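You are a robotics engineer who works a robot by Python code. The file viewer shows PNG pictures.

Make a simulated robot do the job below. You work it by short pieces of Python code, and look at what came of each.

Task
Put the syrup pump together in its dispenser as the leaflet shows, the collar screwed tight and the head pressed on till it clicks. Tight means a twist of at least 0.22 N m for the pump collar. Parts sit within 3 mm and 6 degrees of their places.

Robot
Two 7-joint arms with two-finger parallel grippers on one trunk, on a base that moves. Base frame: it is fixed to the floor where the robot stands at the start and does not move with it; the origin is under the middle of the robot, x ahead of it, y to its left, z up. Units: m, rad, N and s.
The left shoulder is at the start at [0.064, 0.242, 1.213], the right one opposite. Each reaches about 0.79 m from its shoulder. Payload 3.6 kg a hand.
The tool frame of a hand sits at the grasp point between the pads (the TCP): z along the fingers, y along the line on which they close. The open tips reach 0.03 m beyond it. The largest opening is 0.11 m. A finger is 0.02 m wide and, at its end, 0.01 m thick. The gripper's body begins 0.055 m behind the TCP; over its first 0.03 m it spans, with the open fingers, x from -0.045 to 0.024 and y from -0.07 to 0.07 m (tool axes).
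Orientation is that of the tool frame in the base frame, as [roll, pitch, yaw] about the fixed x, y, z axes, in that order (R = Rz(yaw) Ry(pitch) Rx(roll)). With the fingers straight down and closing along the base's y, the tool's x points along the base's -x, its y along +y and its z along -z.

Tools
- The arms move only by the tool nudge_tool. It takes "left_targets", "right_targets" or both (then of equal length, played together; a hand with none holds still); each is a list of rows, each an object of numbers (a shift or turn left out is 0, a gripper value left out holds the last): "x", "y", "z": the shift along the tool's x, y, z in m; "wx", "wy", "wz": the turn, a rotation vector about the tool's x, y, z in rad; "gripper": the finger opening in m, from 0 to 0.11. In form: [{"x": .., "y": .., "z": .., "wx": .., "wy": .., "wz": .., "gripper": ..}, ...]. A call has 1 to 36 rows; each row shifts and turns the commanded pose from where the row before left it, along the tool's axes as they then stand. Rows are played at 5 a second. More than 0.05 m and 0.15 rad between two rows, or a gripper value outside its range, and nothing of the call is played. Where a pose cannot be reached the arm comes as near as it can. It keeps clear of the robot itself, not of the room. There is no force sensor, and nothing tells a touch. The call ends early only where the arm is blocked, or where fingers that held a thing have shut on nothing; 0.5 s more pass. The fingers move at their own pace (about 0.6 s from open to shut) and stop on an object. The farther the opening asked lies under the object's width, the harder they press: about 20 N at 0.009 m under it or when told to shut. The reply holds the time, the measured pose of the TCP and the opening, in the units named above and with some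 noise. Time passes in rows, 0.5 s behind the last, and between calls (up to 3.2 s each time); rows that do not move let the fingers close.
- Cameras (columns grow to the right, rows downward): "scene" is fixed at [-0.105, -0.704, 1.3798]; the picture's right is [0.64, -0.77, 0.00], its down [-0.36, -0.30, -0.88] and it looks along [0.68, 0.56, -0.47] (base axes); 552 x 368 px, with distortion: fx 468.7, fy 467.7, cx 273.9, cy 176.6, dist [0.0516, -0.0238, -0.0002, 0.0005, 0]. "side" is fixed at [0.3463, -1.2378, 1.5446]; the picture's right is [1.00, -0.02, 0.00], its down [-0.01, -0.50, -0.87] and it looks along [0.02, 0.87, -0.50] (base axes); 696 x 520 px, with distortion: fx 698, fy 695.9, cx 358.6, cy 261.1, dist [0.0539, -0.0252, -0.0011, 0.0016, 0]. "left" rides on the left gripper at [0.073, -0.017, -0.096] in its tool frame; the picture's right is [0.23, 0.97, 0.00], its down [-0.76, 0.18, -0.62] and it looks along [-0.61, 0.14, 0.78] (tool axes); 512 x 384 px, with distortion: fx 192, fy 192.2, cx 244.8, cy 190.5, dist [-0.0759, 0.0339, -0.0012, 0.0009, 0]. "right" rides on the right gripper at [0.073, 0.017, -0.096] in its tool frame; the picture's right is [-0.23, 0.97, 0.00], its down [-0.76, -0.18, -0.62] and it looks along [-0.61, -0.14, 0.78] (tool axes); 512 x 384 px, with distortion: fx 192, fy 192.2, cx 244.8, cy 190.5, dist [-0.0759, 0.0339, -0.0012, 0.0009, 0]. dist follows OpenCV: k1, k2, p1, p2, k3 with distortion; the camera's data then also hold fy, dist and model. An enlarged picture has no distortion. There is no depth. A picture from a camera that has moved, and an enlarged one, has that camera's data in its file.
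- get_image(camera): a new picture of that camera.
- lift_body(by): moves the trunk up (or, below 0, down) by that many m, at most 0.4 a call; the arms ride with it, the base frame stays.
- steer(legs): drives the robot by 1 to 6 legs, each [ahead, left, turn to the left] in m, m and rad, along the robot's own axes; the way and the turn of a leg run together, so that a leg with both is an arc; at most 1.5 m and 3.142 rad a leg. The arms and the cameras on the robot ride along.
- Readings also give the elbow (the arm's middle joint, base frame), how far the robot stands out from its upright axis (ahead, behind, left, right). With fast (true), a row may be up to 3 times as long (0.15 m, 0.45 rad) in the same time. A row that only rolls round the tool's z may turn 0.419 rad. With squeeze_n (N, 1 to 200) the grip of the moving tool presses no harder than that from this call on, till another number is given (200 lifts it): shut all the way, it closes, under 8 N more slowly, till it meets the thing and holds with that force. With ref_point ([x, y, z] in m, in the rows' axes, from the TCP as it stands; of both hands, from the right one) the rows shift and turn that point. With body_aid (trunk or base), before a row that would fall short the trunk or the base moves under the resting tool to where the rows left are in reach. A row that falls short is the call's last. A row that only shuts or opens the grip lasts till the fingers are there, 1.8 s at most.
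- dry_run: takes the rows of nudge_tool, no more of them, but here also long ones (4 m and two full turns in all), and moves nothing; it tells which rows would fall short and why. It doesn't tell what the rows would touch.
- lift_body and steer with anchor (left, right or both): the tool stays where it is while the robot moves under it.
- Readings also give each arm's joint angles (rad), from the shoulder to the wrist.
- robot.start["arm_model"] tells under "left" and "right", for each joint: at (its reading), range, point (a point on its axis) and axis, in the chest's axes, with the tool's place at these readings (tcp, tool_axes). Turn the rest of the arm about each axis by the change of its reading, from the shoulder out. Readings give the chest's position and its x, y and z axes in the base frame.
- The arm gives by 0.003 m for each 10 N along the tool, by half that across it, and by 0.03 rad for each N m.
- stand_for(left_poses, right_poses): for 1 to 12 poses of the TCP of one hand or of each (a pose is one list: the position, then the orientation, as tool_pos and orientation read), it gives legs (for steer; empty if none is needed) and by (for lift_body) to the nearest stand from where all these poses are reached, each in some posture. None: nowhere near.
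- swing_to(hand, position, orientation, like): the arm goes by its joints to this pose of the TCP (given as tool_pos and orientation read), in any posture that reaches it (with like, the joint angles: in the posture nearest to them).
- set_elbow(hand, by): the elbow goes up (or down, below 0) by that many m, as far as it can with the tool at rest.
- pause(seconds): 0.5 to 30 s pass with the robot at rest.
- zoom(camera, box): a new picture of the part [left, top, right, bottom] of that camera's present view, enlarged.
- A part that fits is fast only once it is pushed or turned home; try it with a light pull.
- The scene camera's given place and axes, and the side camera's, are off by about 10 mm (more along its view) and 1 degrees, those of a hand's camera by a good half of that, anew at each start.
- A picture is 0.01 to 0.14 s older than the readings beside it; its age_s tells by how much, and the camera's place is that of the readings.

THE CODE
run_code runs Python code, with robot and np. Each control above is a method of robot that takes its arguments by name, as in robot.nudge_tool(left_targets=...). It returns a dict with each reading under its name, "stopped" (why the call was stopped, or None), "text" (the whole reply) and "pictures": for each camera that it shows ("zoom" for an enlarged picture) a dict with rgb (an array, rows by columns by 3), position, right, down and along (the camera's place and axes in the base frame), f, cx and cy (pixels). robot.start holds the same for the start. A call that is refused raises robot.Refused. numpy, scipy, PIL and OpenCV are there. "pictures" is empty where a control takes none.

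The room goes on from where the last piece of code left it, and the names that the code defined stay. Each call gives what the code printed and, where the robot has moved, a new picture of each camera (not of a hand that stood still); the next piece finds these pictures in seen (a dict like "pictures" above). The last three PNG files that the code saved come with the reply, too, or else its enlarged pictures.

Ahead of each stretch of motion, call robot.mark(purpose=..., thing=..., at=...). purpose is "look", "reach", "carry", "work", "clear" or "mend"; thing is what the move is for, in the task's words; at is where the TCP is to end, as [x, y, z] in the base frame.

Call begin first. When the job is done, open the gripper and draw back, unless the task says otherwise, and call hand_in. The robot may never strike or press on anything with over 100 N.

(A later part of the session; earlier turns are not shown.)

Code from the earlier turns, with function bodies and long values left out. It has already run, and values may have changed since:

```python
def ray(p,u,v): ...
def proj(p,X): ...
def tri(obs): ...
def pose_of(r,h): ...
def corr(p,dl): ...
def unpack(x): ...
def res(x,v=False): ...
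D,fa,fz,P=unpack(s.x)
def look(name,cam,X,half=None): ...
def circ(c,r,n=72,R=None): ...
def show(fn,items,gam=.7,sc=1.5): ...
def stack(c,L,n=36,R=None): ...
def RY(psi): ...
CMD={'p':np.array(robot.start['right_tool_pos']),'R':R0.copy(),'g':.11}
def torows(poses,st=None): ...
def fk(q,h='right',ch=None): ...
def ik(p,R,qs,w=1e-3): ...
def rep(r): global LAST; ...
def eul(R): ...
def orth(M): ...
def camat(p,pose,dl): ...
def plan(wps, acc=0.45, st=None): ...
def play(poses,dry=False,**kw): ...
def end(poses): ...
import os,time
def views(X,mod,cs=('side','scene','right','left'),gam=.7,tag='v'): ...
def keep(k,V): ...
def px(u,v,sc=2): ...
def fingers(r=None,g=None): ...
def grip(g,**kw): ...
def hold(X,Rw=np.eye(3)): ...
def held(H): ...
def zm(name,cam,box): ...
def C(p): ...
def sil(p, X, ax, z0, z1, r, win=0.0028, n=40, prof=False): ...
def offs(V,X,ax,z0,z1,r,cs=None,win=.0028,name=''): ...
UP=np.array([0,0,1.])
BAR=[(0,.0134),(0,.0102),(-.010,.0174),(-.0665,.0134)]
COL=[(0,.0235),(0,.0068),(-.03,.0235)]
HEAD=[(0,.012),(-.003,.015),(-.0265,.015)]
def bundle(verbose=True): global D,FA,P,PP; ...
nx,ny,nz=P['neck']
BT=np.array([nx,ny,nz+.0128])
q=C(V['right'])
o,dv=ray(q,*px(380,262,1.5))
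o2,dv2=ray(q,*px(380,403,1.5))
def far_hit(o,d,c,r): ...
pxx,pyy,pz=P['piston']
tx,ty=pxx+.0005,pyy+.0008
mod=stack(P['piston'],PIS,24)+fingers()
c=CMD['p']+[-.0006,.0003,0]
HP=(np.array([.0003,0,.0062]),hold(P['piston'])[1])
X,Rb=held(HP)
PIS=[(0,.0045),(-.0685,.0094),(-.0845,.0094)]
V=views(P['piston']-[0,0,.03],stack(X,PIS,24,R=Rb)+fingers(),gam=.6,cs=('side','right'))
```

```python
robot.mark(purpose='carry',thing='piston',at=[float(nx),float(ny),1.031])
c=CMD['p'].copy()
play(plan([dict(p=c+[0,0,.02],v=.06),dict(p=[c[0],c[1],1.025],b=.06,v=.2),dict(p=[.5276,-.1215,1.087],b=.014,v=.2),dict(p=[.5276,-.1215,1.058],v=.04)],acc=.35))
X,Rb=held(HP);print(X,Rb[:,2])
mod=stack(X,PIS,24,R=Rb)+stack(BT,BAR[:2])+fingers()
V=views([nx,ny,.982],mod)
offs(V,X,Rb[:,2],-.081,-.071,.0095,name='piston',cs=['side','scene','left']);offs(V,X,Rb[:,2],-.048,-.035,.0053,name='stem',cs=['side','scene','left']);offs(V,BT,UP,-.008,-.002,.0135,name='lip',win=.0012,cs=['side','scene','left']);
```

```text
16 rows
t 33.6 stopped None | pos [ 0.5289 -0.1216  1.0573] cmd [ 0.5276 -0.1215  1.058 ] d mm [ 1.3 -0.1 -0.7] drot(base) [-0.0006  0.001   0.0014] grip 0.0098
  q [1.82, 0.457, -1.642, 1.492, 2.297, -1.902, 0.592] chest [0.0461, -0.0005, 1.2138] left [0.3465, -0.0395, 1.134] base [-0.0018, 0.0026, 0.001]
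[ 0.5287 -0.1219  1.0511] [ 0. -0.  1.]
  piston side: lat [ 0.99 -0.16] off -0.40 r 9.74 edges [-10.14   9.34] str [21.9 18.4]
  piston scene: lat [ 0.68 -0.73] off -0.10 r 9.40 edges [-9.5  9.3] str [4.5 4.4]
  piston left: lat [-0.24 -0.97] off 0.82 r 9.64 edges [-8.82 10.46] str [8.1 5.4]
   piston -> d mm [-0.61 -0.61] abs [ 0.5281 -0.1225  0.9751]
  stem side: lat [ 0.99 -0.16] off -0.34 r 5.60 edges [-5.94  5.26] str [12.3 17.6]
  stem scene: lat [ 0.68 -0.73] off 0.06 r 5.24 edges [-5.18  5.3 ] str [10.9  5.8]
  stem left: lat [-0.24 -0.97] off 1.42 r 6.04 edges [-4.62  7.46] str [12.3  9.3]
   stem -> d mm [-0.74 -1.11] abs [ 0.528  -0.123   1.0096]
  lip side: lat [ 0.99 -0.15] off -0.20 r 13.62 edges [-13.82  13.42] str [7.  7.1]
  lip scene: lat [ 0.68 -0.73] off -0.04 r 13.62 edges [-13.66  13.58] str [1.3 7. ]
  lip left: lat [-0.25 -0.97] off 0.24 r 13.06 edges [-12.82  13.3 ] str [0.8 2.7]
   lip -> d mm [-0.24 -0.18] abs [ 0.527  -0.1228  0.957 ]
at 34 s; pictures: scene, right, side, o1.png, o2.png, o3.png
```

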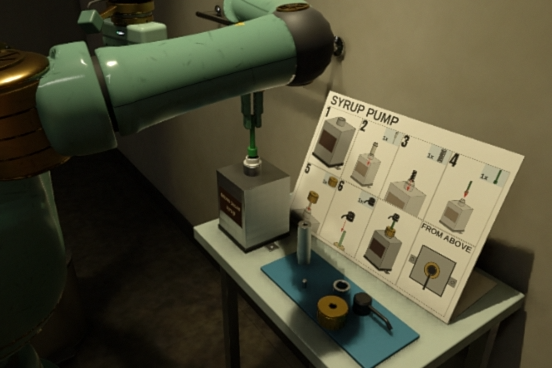

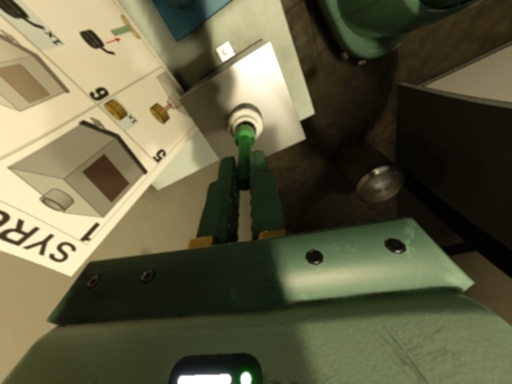

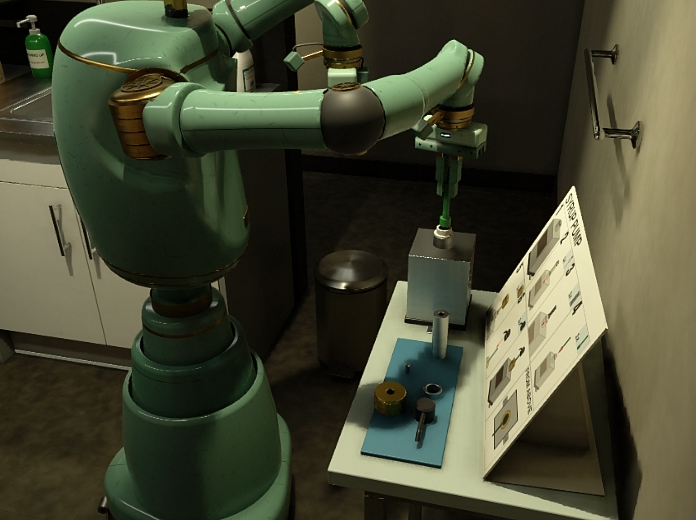

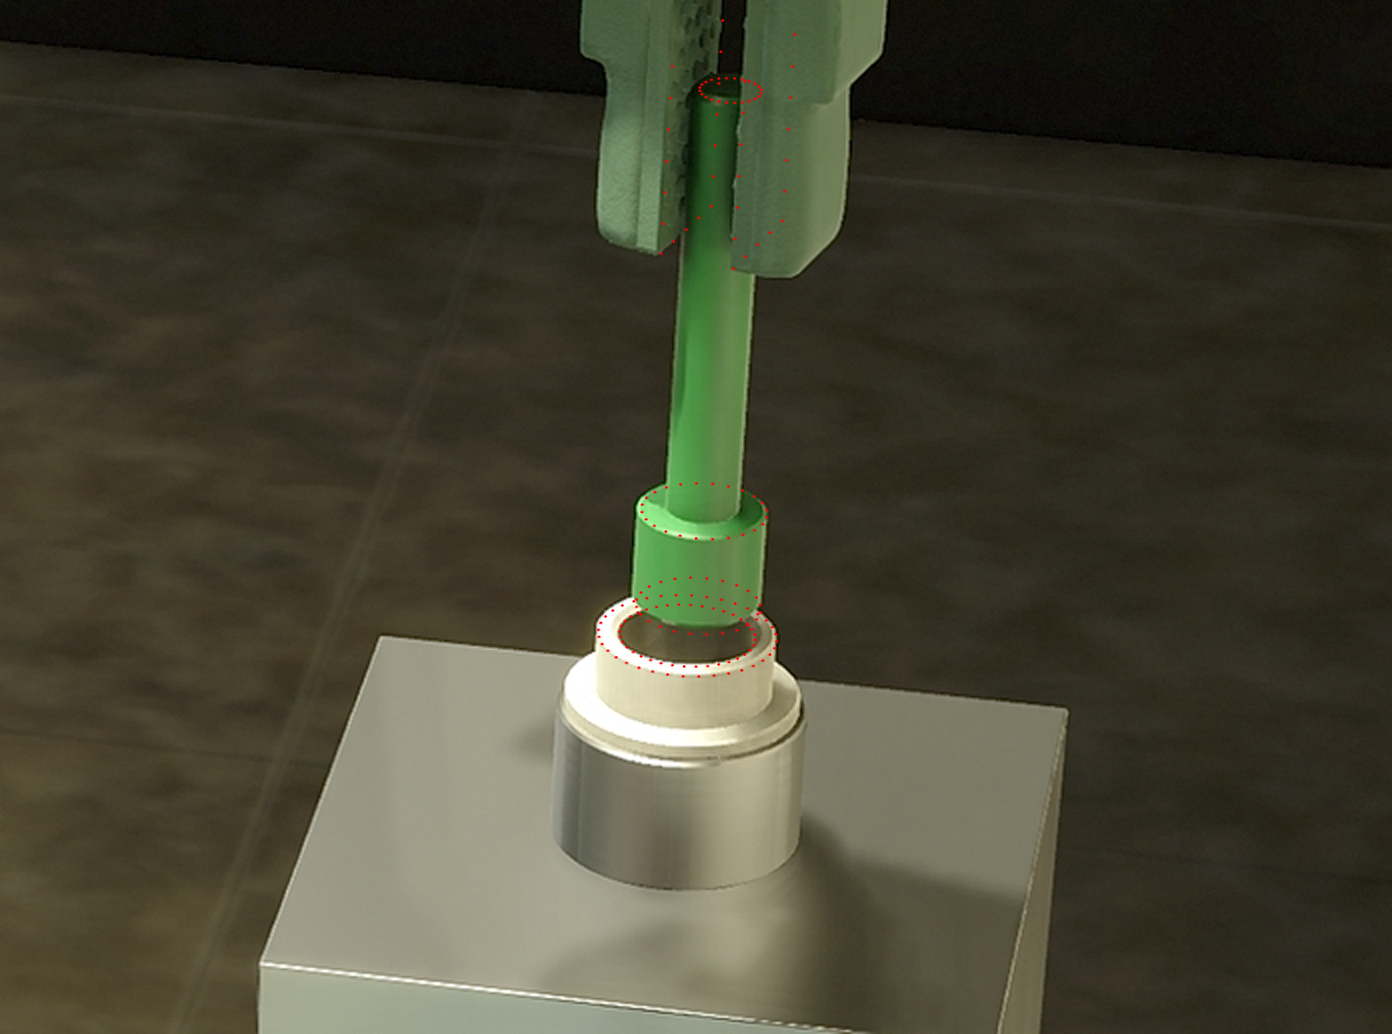

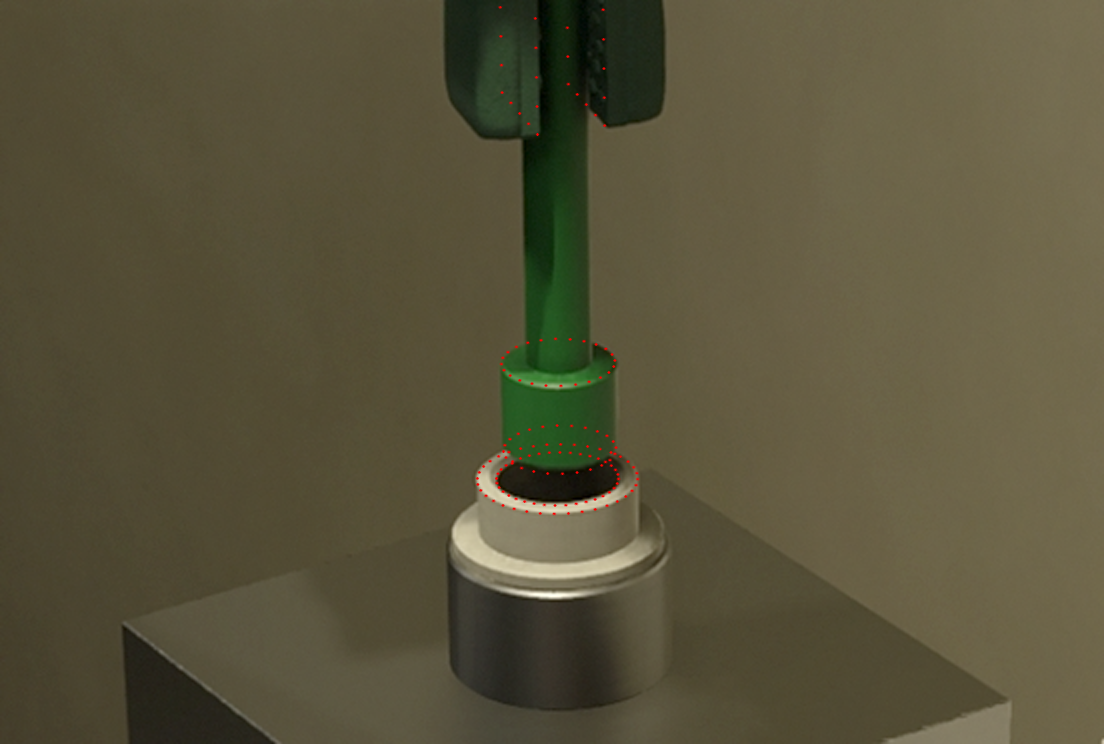

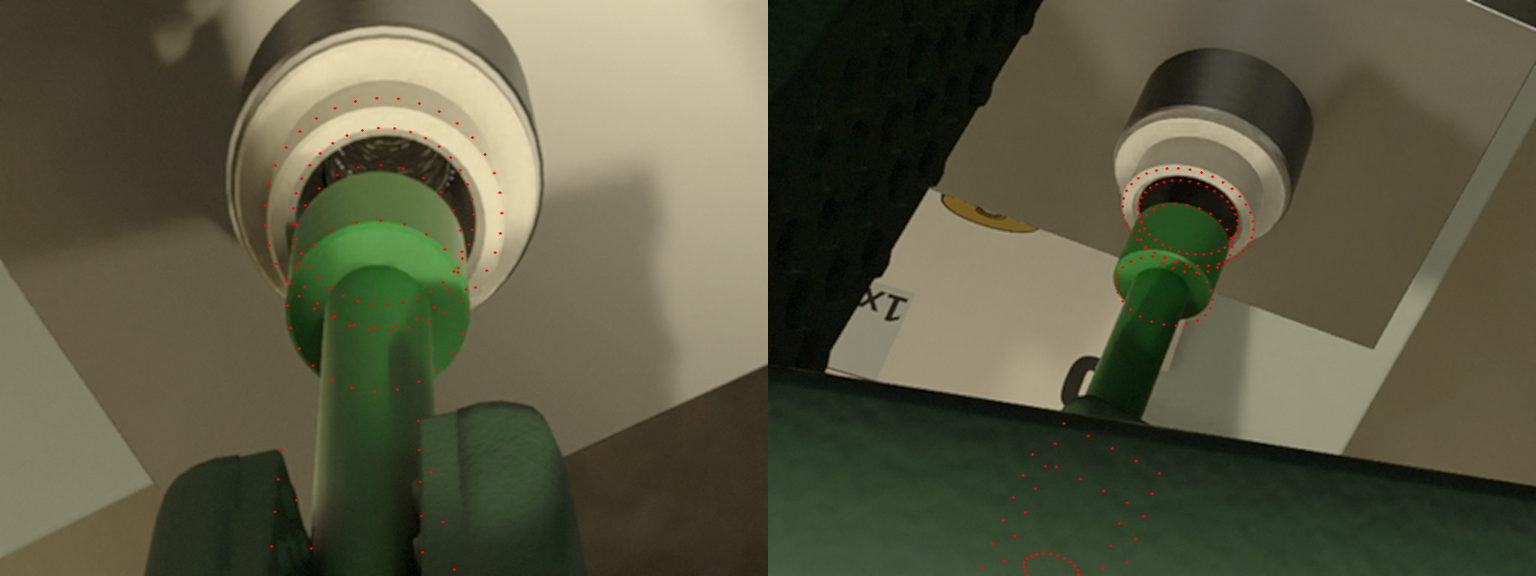

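```python
c=CMD['p']+[-.0010,-.0002,0]
play(plan([dict(p=[c[0],c[1],1.056],v=.015,b=.001),dict(p=[c[0],c[1],1.048],v=.018),dict(p=[c[0],c[1],1.0305],v=.03)],acc=.2))
X,Rb=held(HP);print(X,Rb[:,2])
mod=stack(X,PIS[:2],24,R=Rb)+stack(BT,BAR[:2])+fingers()
V=views([nx,ny,.985],mod)
offs(V,X,Rb[:,2],-.052,-.04,.0053,name='stem',cs=['side','scene','left']);
```

```text
7 rows
t 35.3 stopped None | pos [ 0.5273 -0.1238  1.0332] cmd [ 0.5266 -0.1217  1.0305] d mm [ 0.7 -2.1  2.7] drot(base) [-0.0029  0.001   0.0014] grip 0.0098
  q [1.77, 0.464, -1.648, 1.506, 2.232, -1.862, 0.581] chest [0.0456, -0.0007, 1.2139] left [0.3461, -0.0397, 1.1342] base [-0.0018, 0.0026, 0.001]
[ 0.5271 -0.1241  1.027 ] [-0.      0.0023  1.    ]
  stem side: lat [ 0.99 -0.15] off -0.52 r 5.58 edges [-6.1   5.06] str [11.7 18.3]
  stem scene: lat [ 0.68 -0.73] off -0.72 r 5.26 edges [-5.98  4.54] str [9.4 6.2]
  stem left: lat [-0.25 -0.97] off -0.36 r 5.38 edges [-5.74  5.02] str [17.3 11.5]
   stem -> d mm [-0.47  0.51] abs [ 0.5267 -0.1237  0.981 ]
at 35 s; pictures: scene, right, side, o1.png, o2.png, o3.png
```

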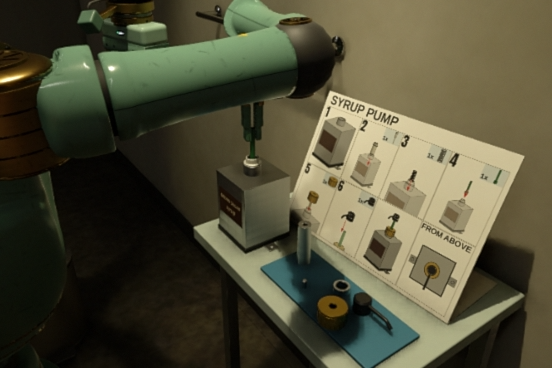

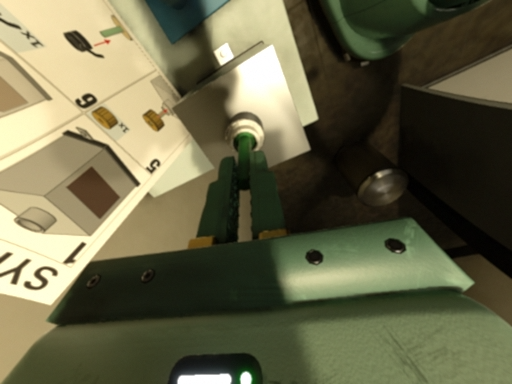

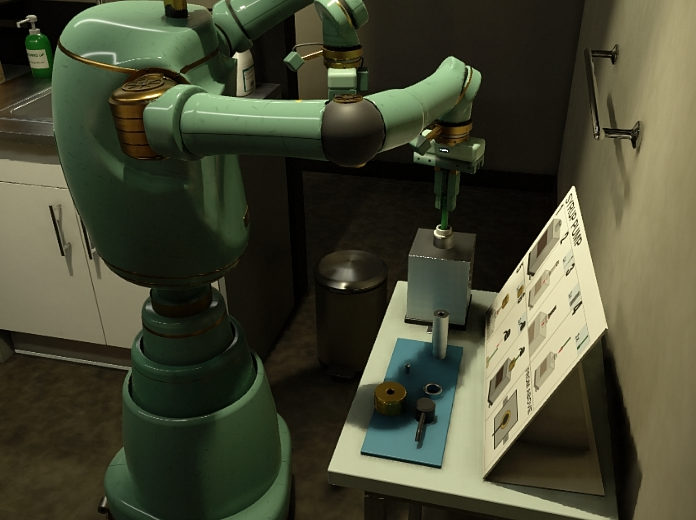

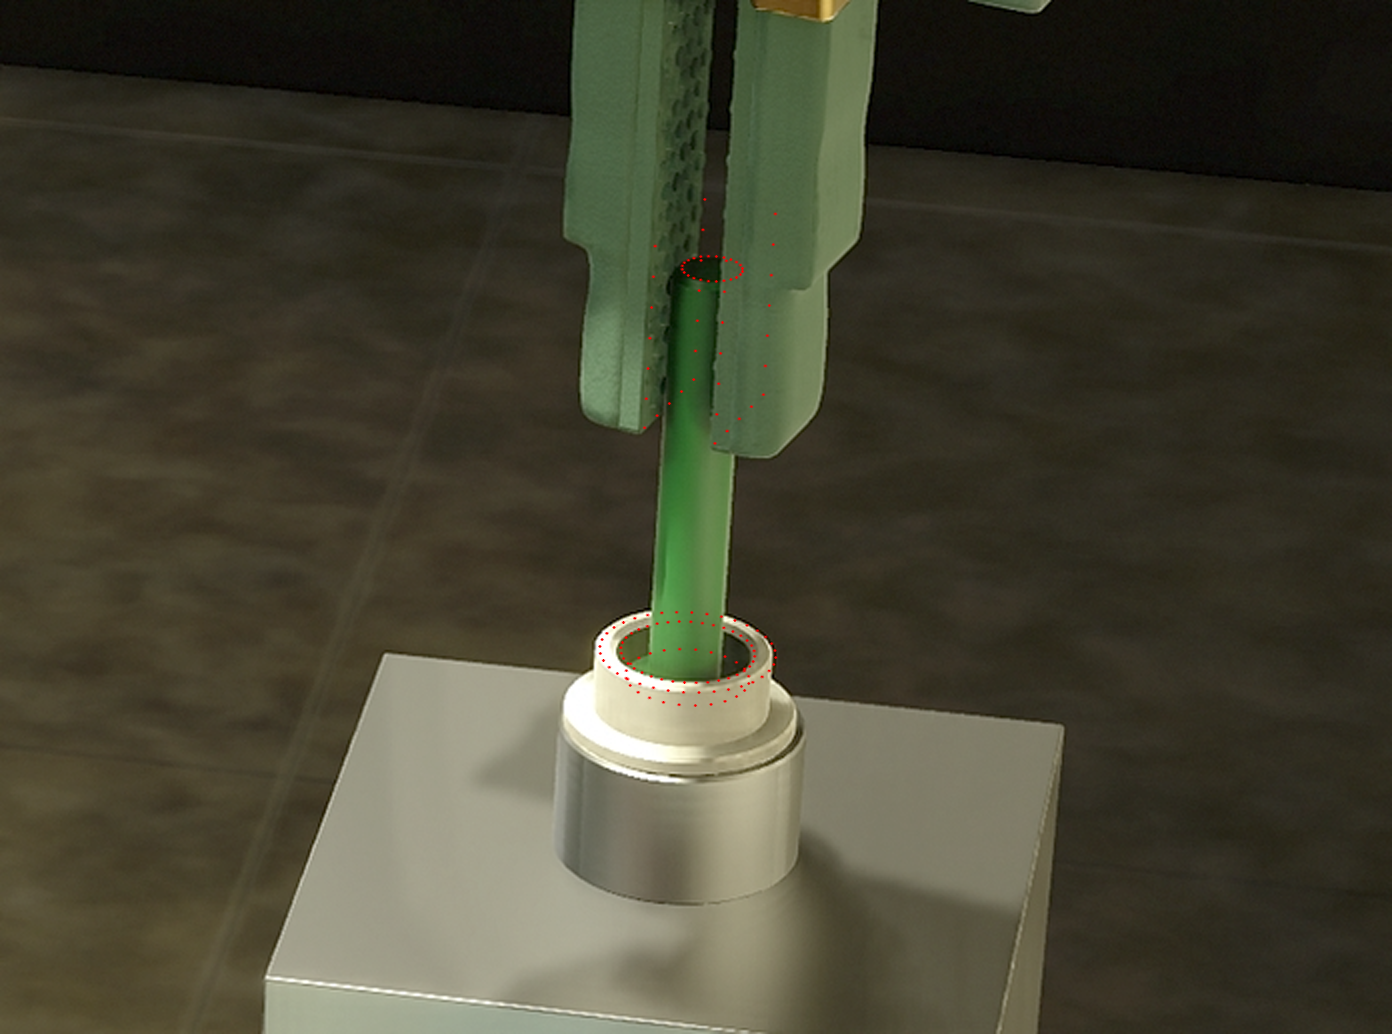

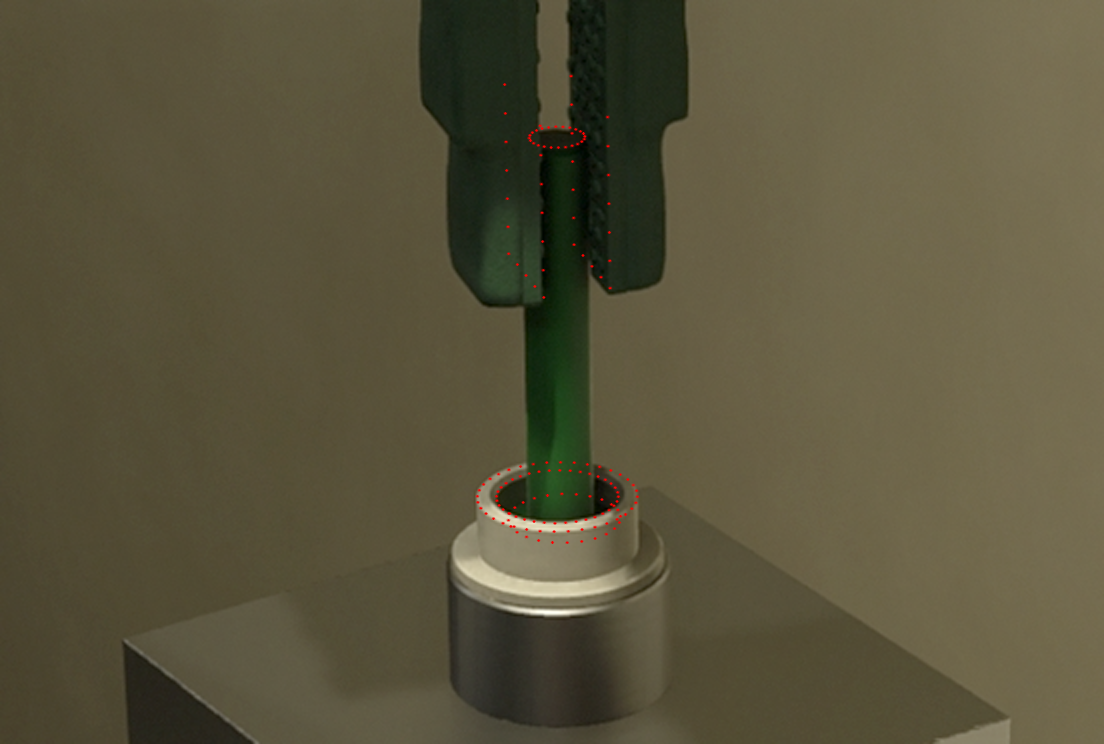

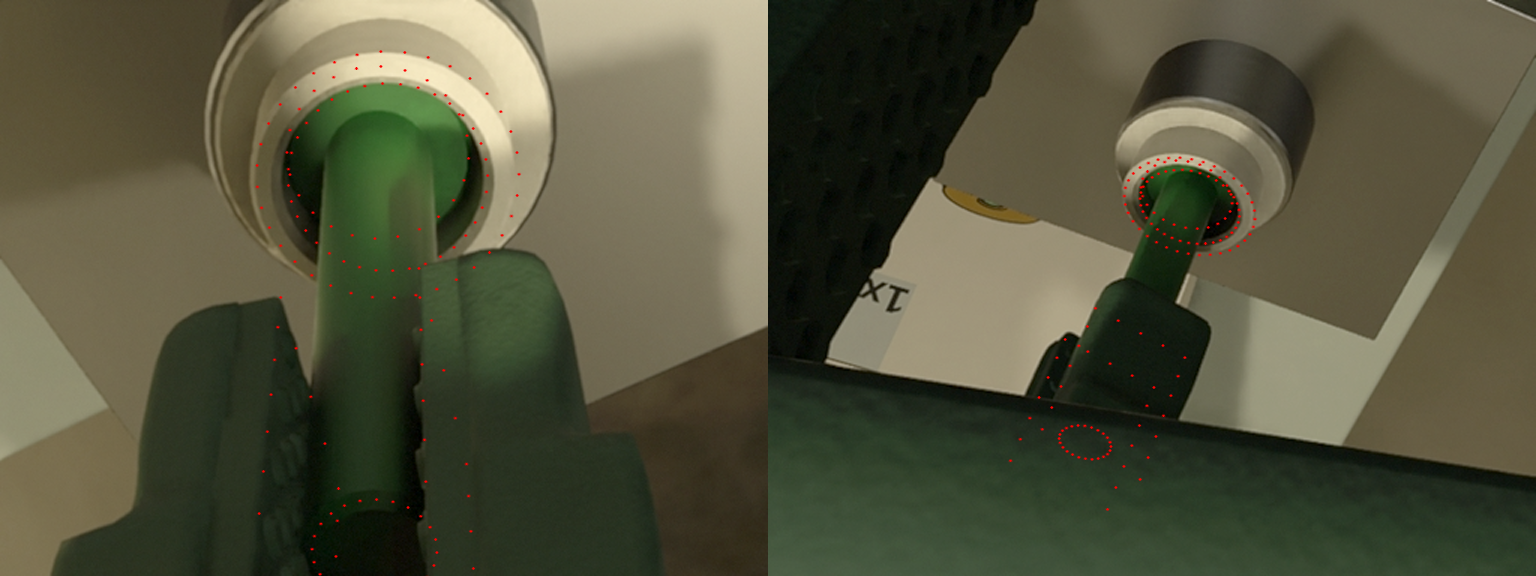

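```python
robot.mark(purpose='clear',thing='piston',at=[float(nx),float(ny),1.08])
grip(.04)
PT=np.array([nx,ny,1.0268])
V=views([nx,ny,.995],stack(PT,PIS[:2],24)+stack(BT,BAR[:2]),cs=('side','scene'))
cx_,cy_,cz_=P['collar'];c=CMD['p'].copy();tx,ty=cx_+.0003,cy_+.0008
ps=plan([dict(p=[c[0],c[1],1.095],b=.022,v=.14),dict(p=[tx,ty,.99],R=RY(135),g=.066,b=.07),dict(p=[tx,ty,.865],R=RY(150),v=.18),dict(p=[tx,ty,.8312],v=.05)],acc=.35)
play(ps,dry=True)
ext=ps[-1:]+[(np.array([tx,ty,1.08]),RY(180),None),(np.array([nx,ny,1.10]),RY(245),None),(np.array([nx,ny,.98]),RY(245),None)]+[(np.array([nx,ny,.98]),RY(a),None) for a in(180,100,20,-70)]
print(robot.dry_run(right_targets=torows([(p,R,None) for p,R,g in ext]))['text'])
```

```text
t 35.8 stopped None | pos [ 0.5275 -0.1217  1.0301] cmd [ 0.5266 -0.1217  1.0305] d mm [ 0.9  0.  -0.4] drot(base) [-0.0049  0.0035  0.0034] grip 0.0398
  q [1.768, 0.463, -1.648, 1.506, 2.229, -1.859, 0.581] chest [0.0459, -0.0005, 1.2138] left [0.3463, -0.0395, 1.134] base [-0.0018, 0.0026, 0.001]
20 rows: every row is in reach
every row is in reach
at 36 s; pictures: scene, right, side, o1.png, o2.png
```

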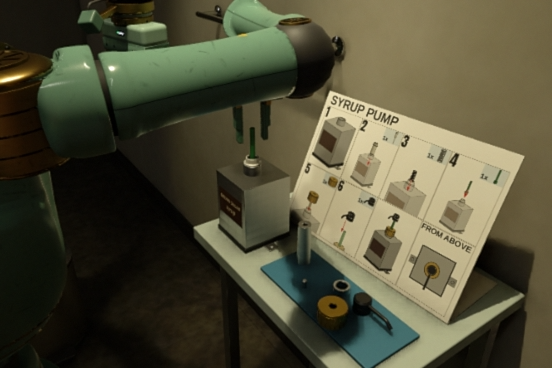

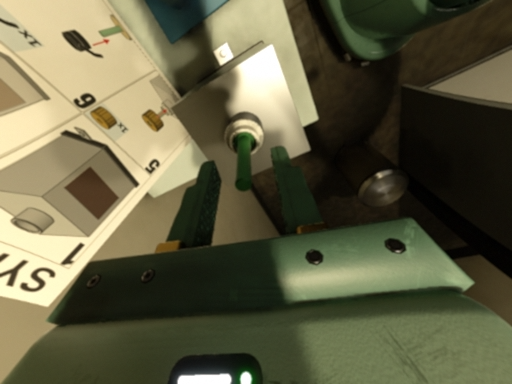

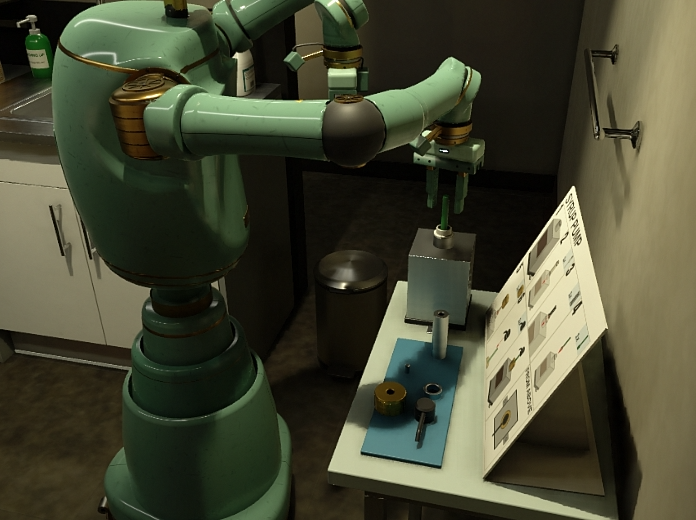

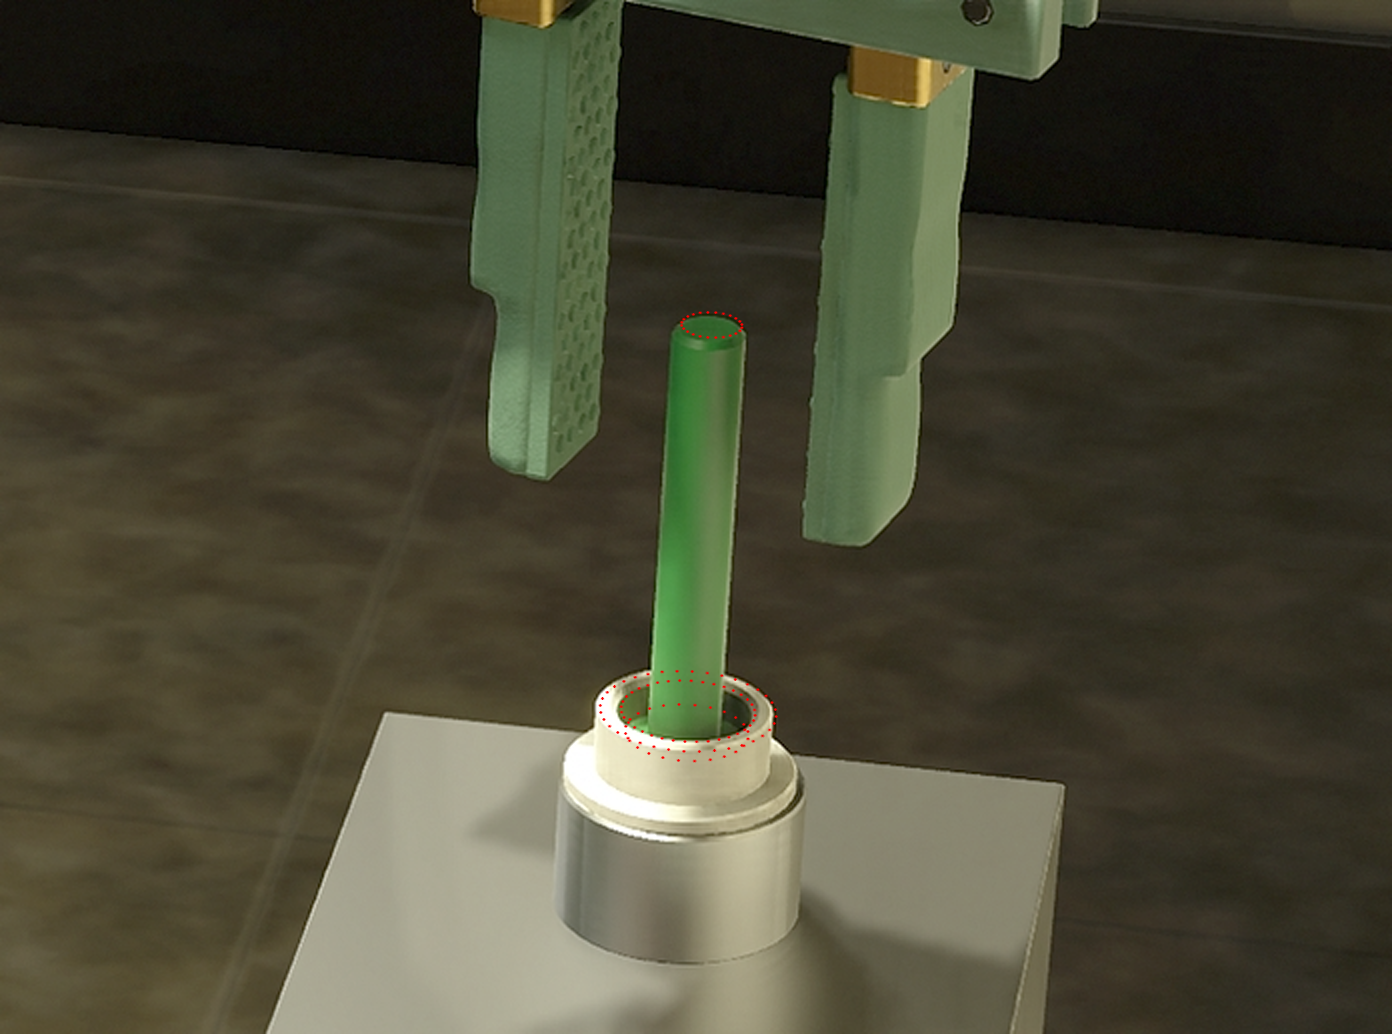

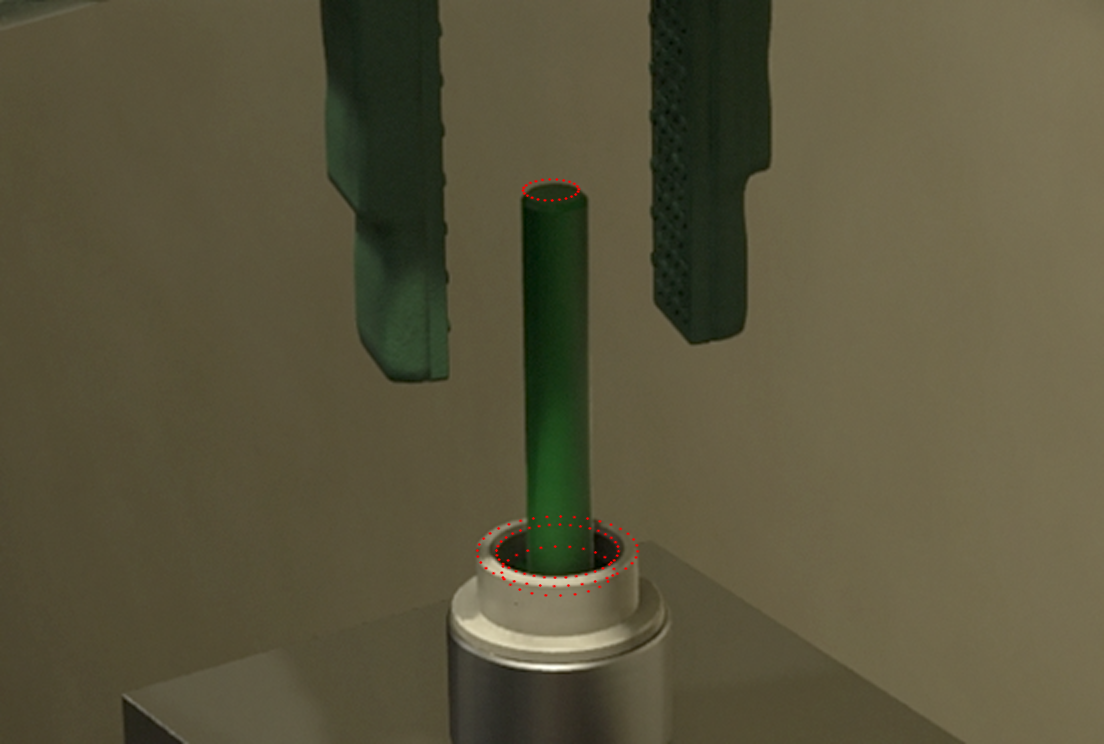

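```python
robot.mark(purpose='reach',thing='pump collar',at=[float(cx_),float(cy_),.8315])
play(ps)
CT=np.array([cx_,cy_,.8187])
mod=stack(CT,COL)+fingers()
V={c:look('v'+c,c,CT-[0,0,.005],4 if c=='right' else 6) for c in('side','scene','right','left')};time.sleep(.05)
show('o1.png',[(V['side'],mod)],sc=2,gam=.6);show('o2.png',[(V['scene'],mod)],sc=2,gam=.6);show('o3.png',[(V['right'],mod),(V['left'],mod)],gam=.6)
```

```text
20 rows
time: 40.1
left_tool_pos: [0.3462, -0.0396, 1.1341]
left_orientation: [3.14, -0.003, 3.141]
left_grip_width: 0.1102
left_joint angles: [2.192, 0.115, -1.681, 1.827, -1.613, 1.689, -2.011]
left_elbow: [0.3437, 0.2476, 1.3586]
right_tool_pos: [0.4154, -0.4014, 0.8491]
right_orientation: [-3.138, -0.001, -0.526]
right_grip_width: 0.066
right_joint angles: [1.08, 1.234, -1.381, 1.787, 1.707, -1.461, -1.614]
right_elbow: [0.1748, -0.5265, 1.1396]
right joints allow a turn about the tool's z of: [4.538, -1.396]
trunk travel left (down, up): [-0.328, 0.435]
robot x, y, heading: [-0.0018, 0.0026, 0.001]
stands out: [0.495, 0.27, 0.309, 0.594]
chest position: [0.0458, -0.0006, 1.2138]
chest axes: [[0.9923, 0.0, -0.1242], [0.0, 1.0, 0.0002], [0.1242, -0.0002, 0.9923]]
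stopped in row 20 (right hand): the arm was blocked; the commanded pose is now the measured one
t 40.1 stopped stopped in row 20 (right hand): the arm was blocked; the commanded pose is now the measured one | pos [ 0.4154 -0.4014  0.8491] cmd [ 0.415  -0.3999  0.8312] d mm [ 0.4 -1.5 17.9] drot(base) [ 0.0026 -0.0027 -0.0024] grip 0.066
  q [1.08, 1.234, -1.381, 1.787, 1.707, -1.461, -1.614] chest [0.0458, -0.0006, 1.2138] left [0.3462, -0.0396, 1.1341] base [-0.0018, 0.0026, 0.001]
at 40 s; pictures: scene, right, side, o1.png, o2.png, o3.png
```

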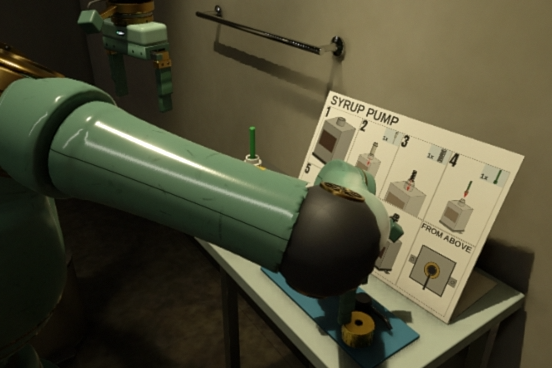

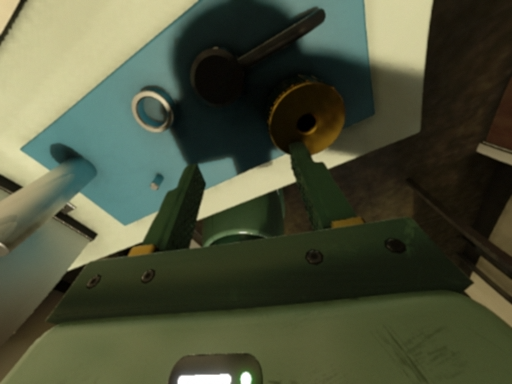

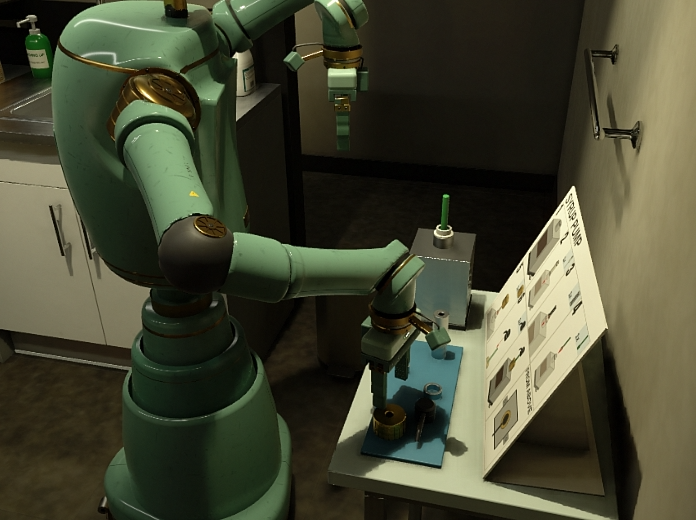

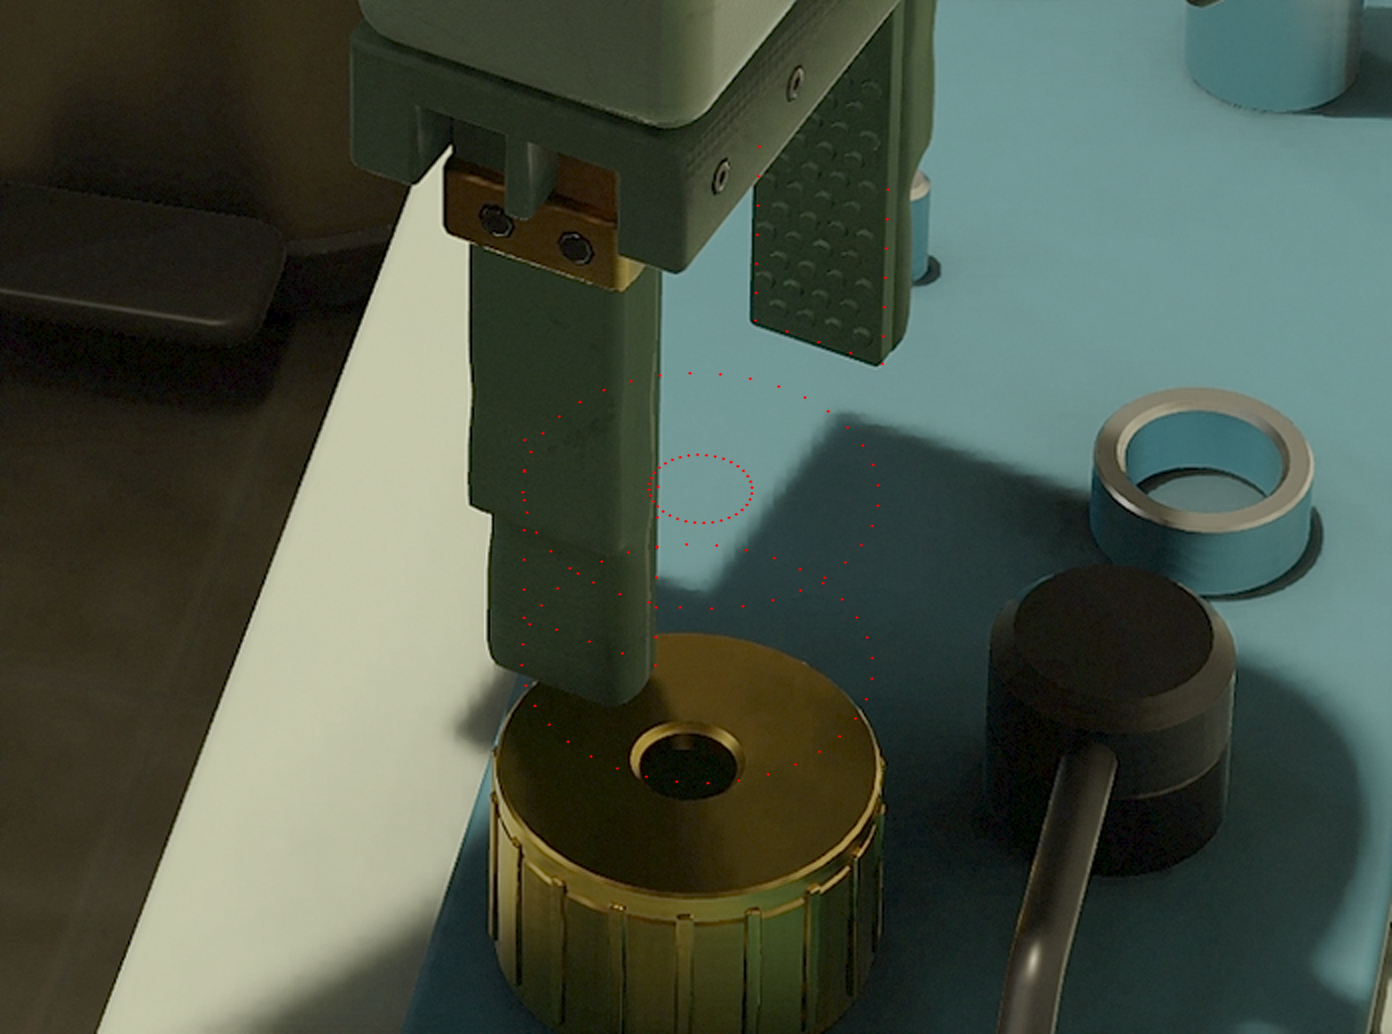

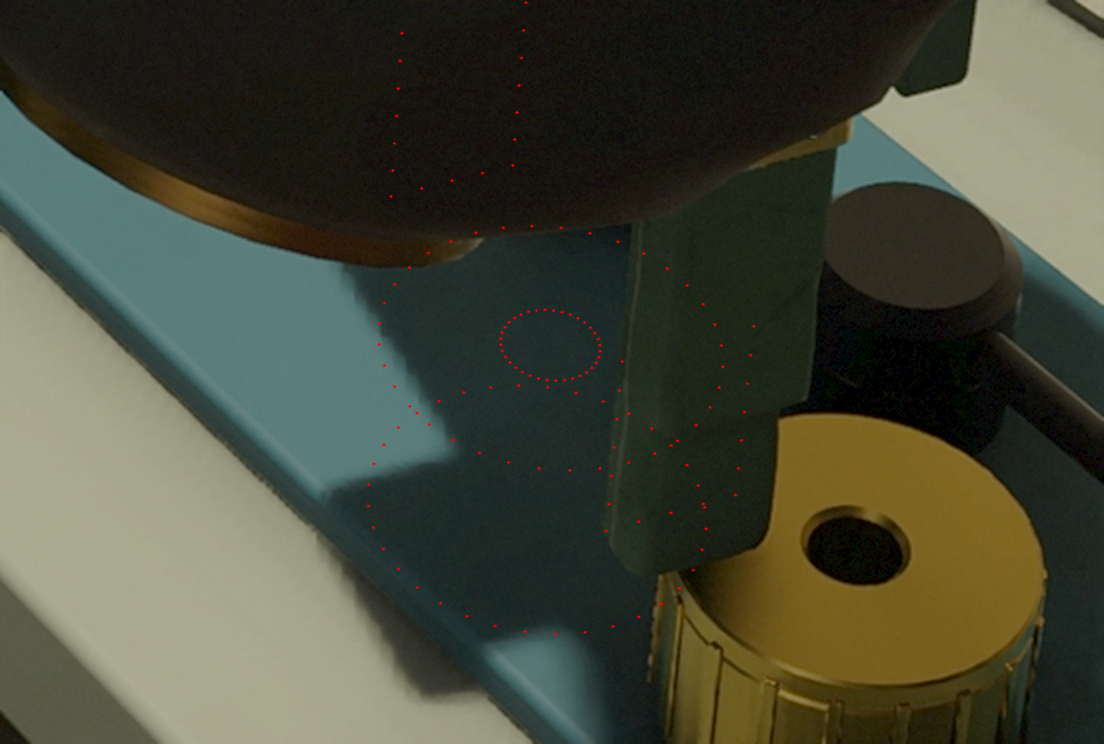

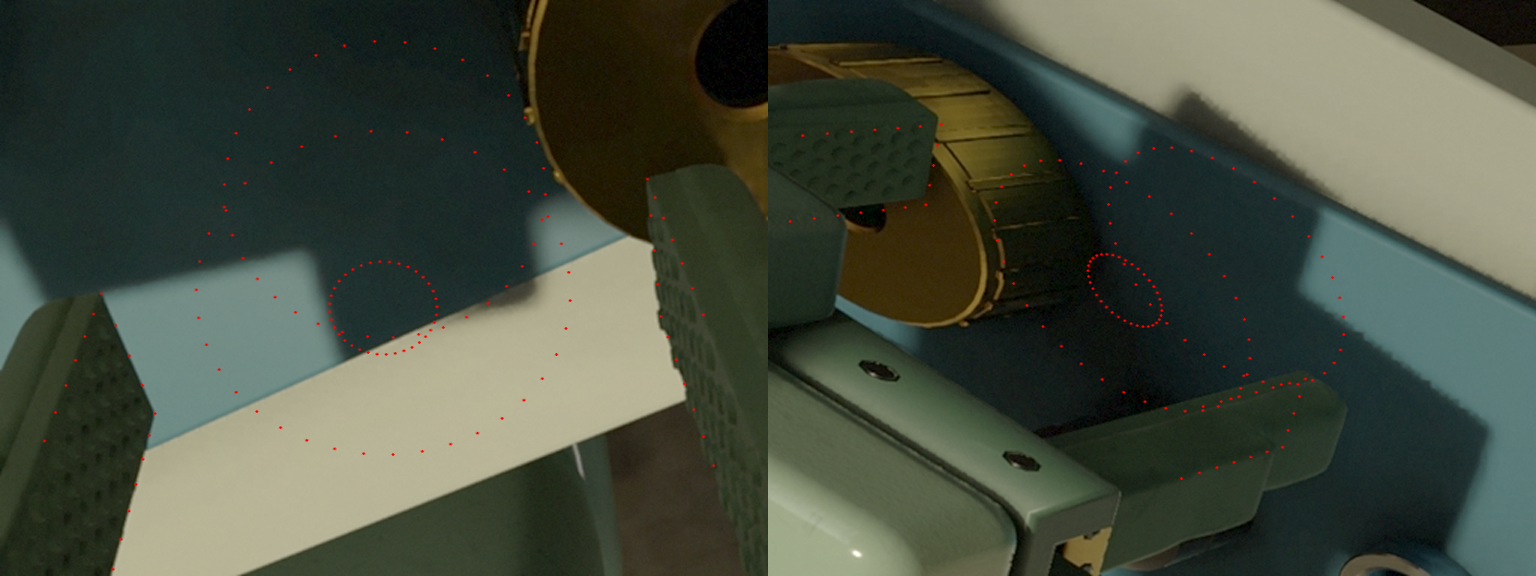

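```python
t,R=pose_of(LAST,'right');CMD.update(p=t,R=R,g=.066)
CT,e=tri([(C(V['side']),*px(688,759)),(C(V['scene']),*px(856,544))]);print(CT,e)
mod=stack(CT,COL)+stack(P['head'],HEAD)+fingers()
V={c:look('v'+c,c,CT+[.012,0,-.005],3 if c=='right' else 6) for c in('side','scene','right','left')};nb=look('nb','side',[nx,ny,.99]);time.sleep(.05)
show('o1.png',[(V['side'],mod)],sc=2,gam=.6);show('o2.png',[(V['scene'],mod),(nb,stack(PT,PIS[:1]))],sc=1.3,gam=.6);show('o3.png',[(V['right'],mod)],sc=2,gam=.6)
```

```text
[ 0.4101 -0.4519  0.8184] [0.0001, 0.0001]
at 40 s; pictures: o1.png, o2.png, o3.png
```

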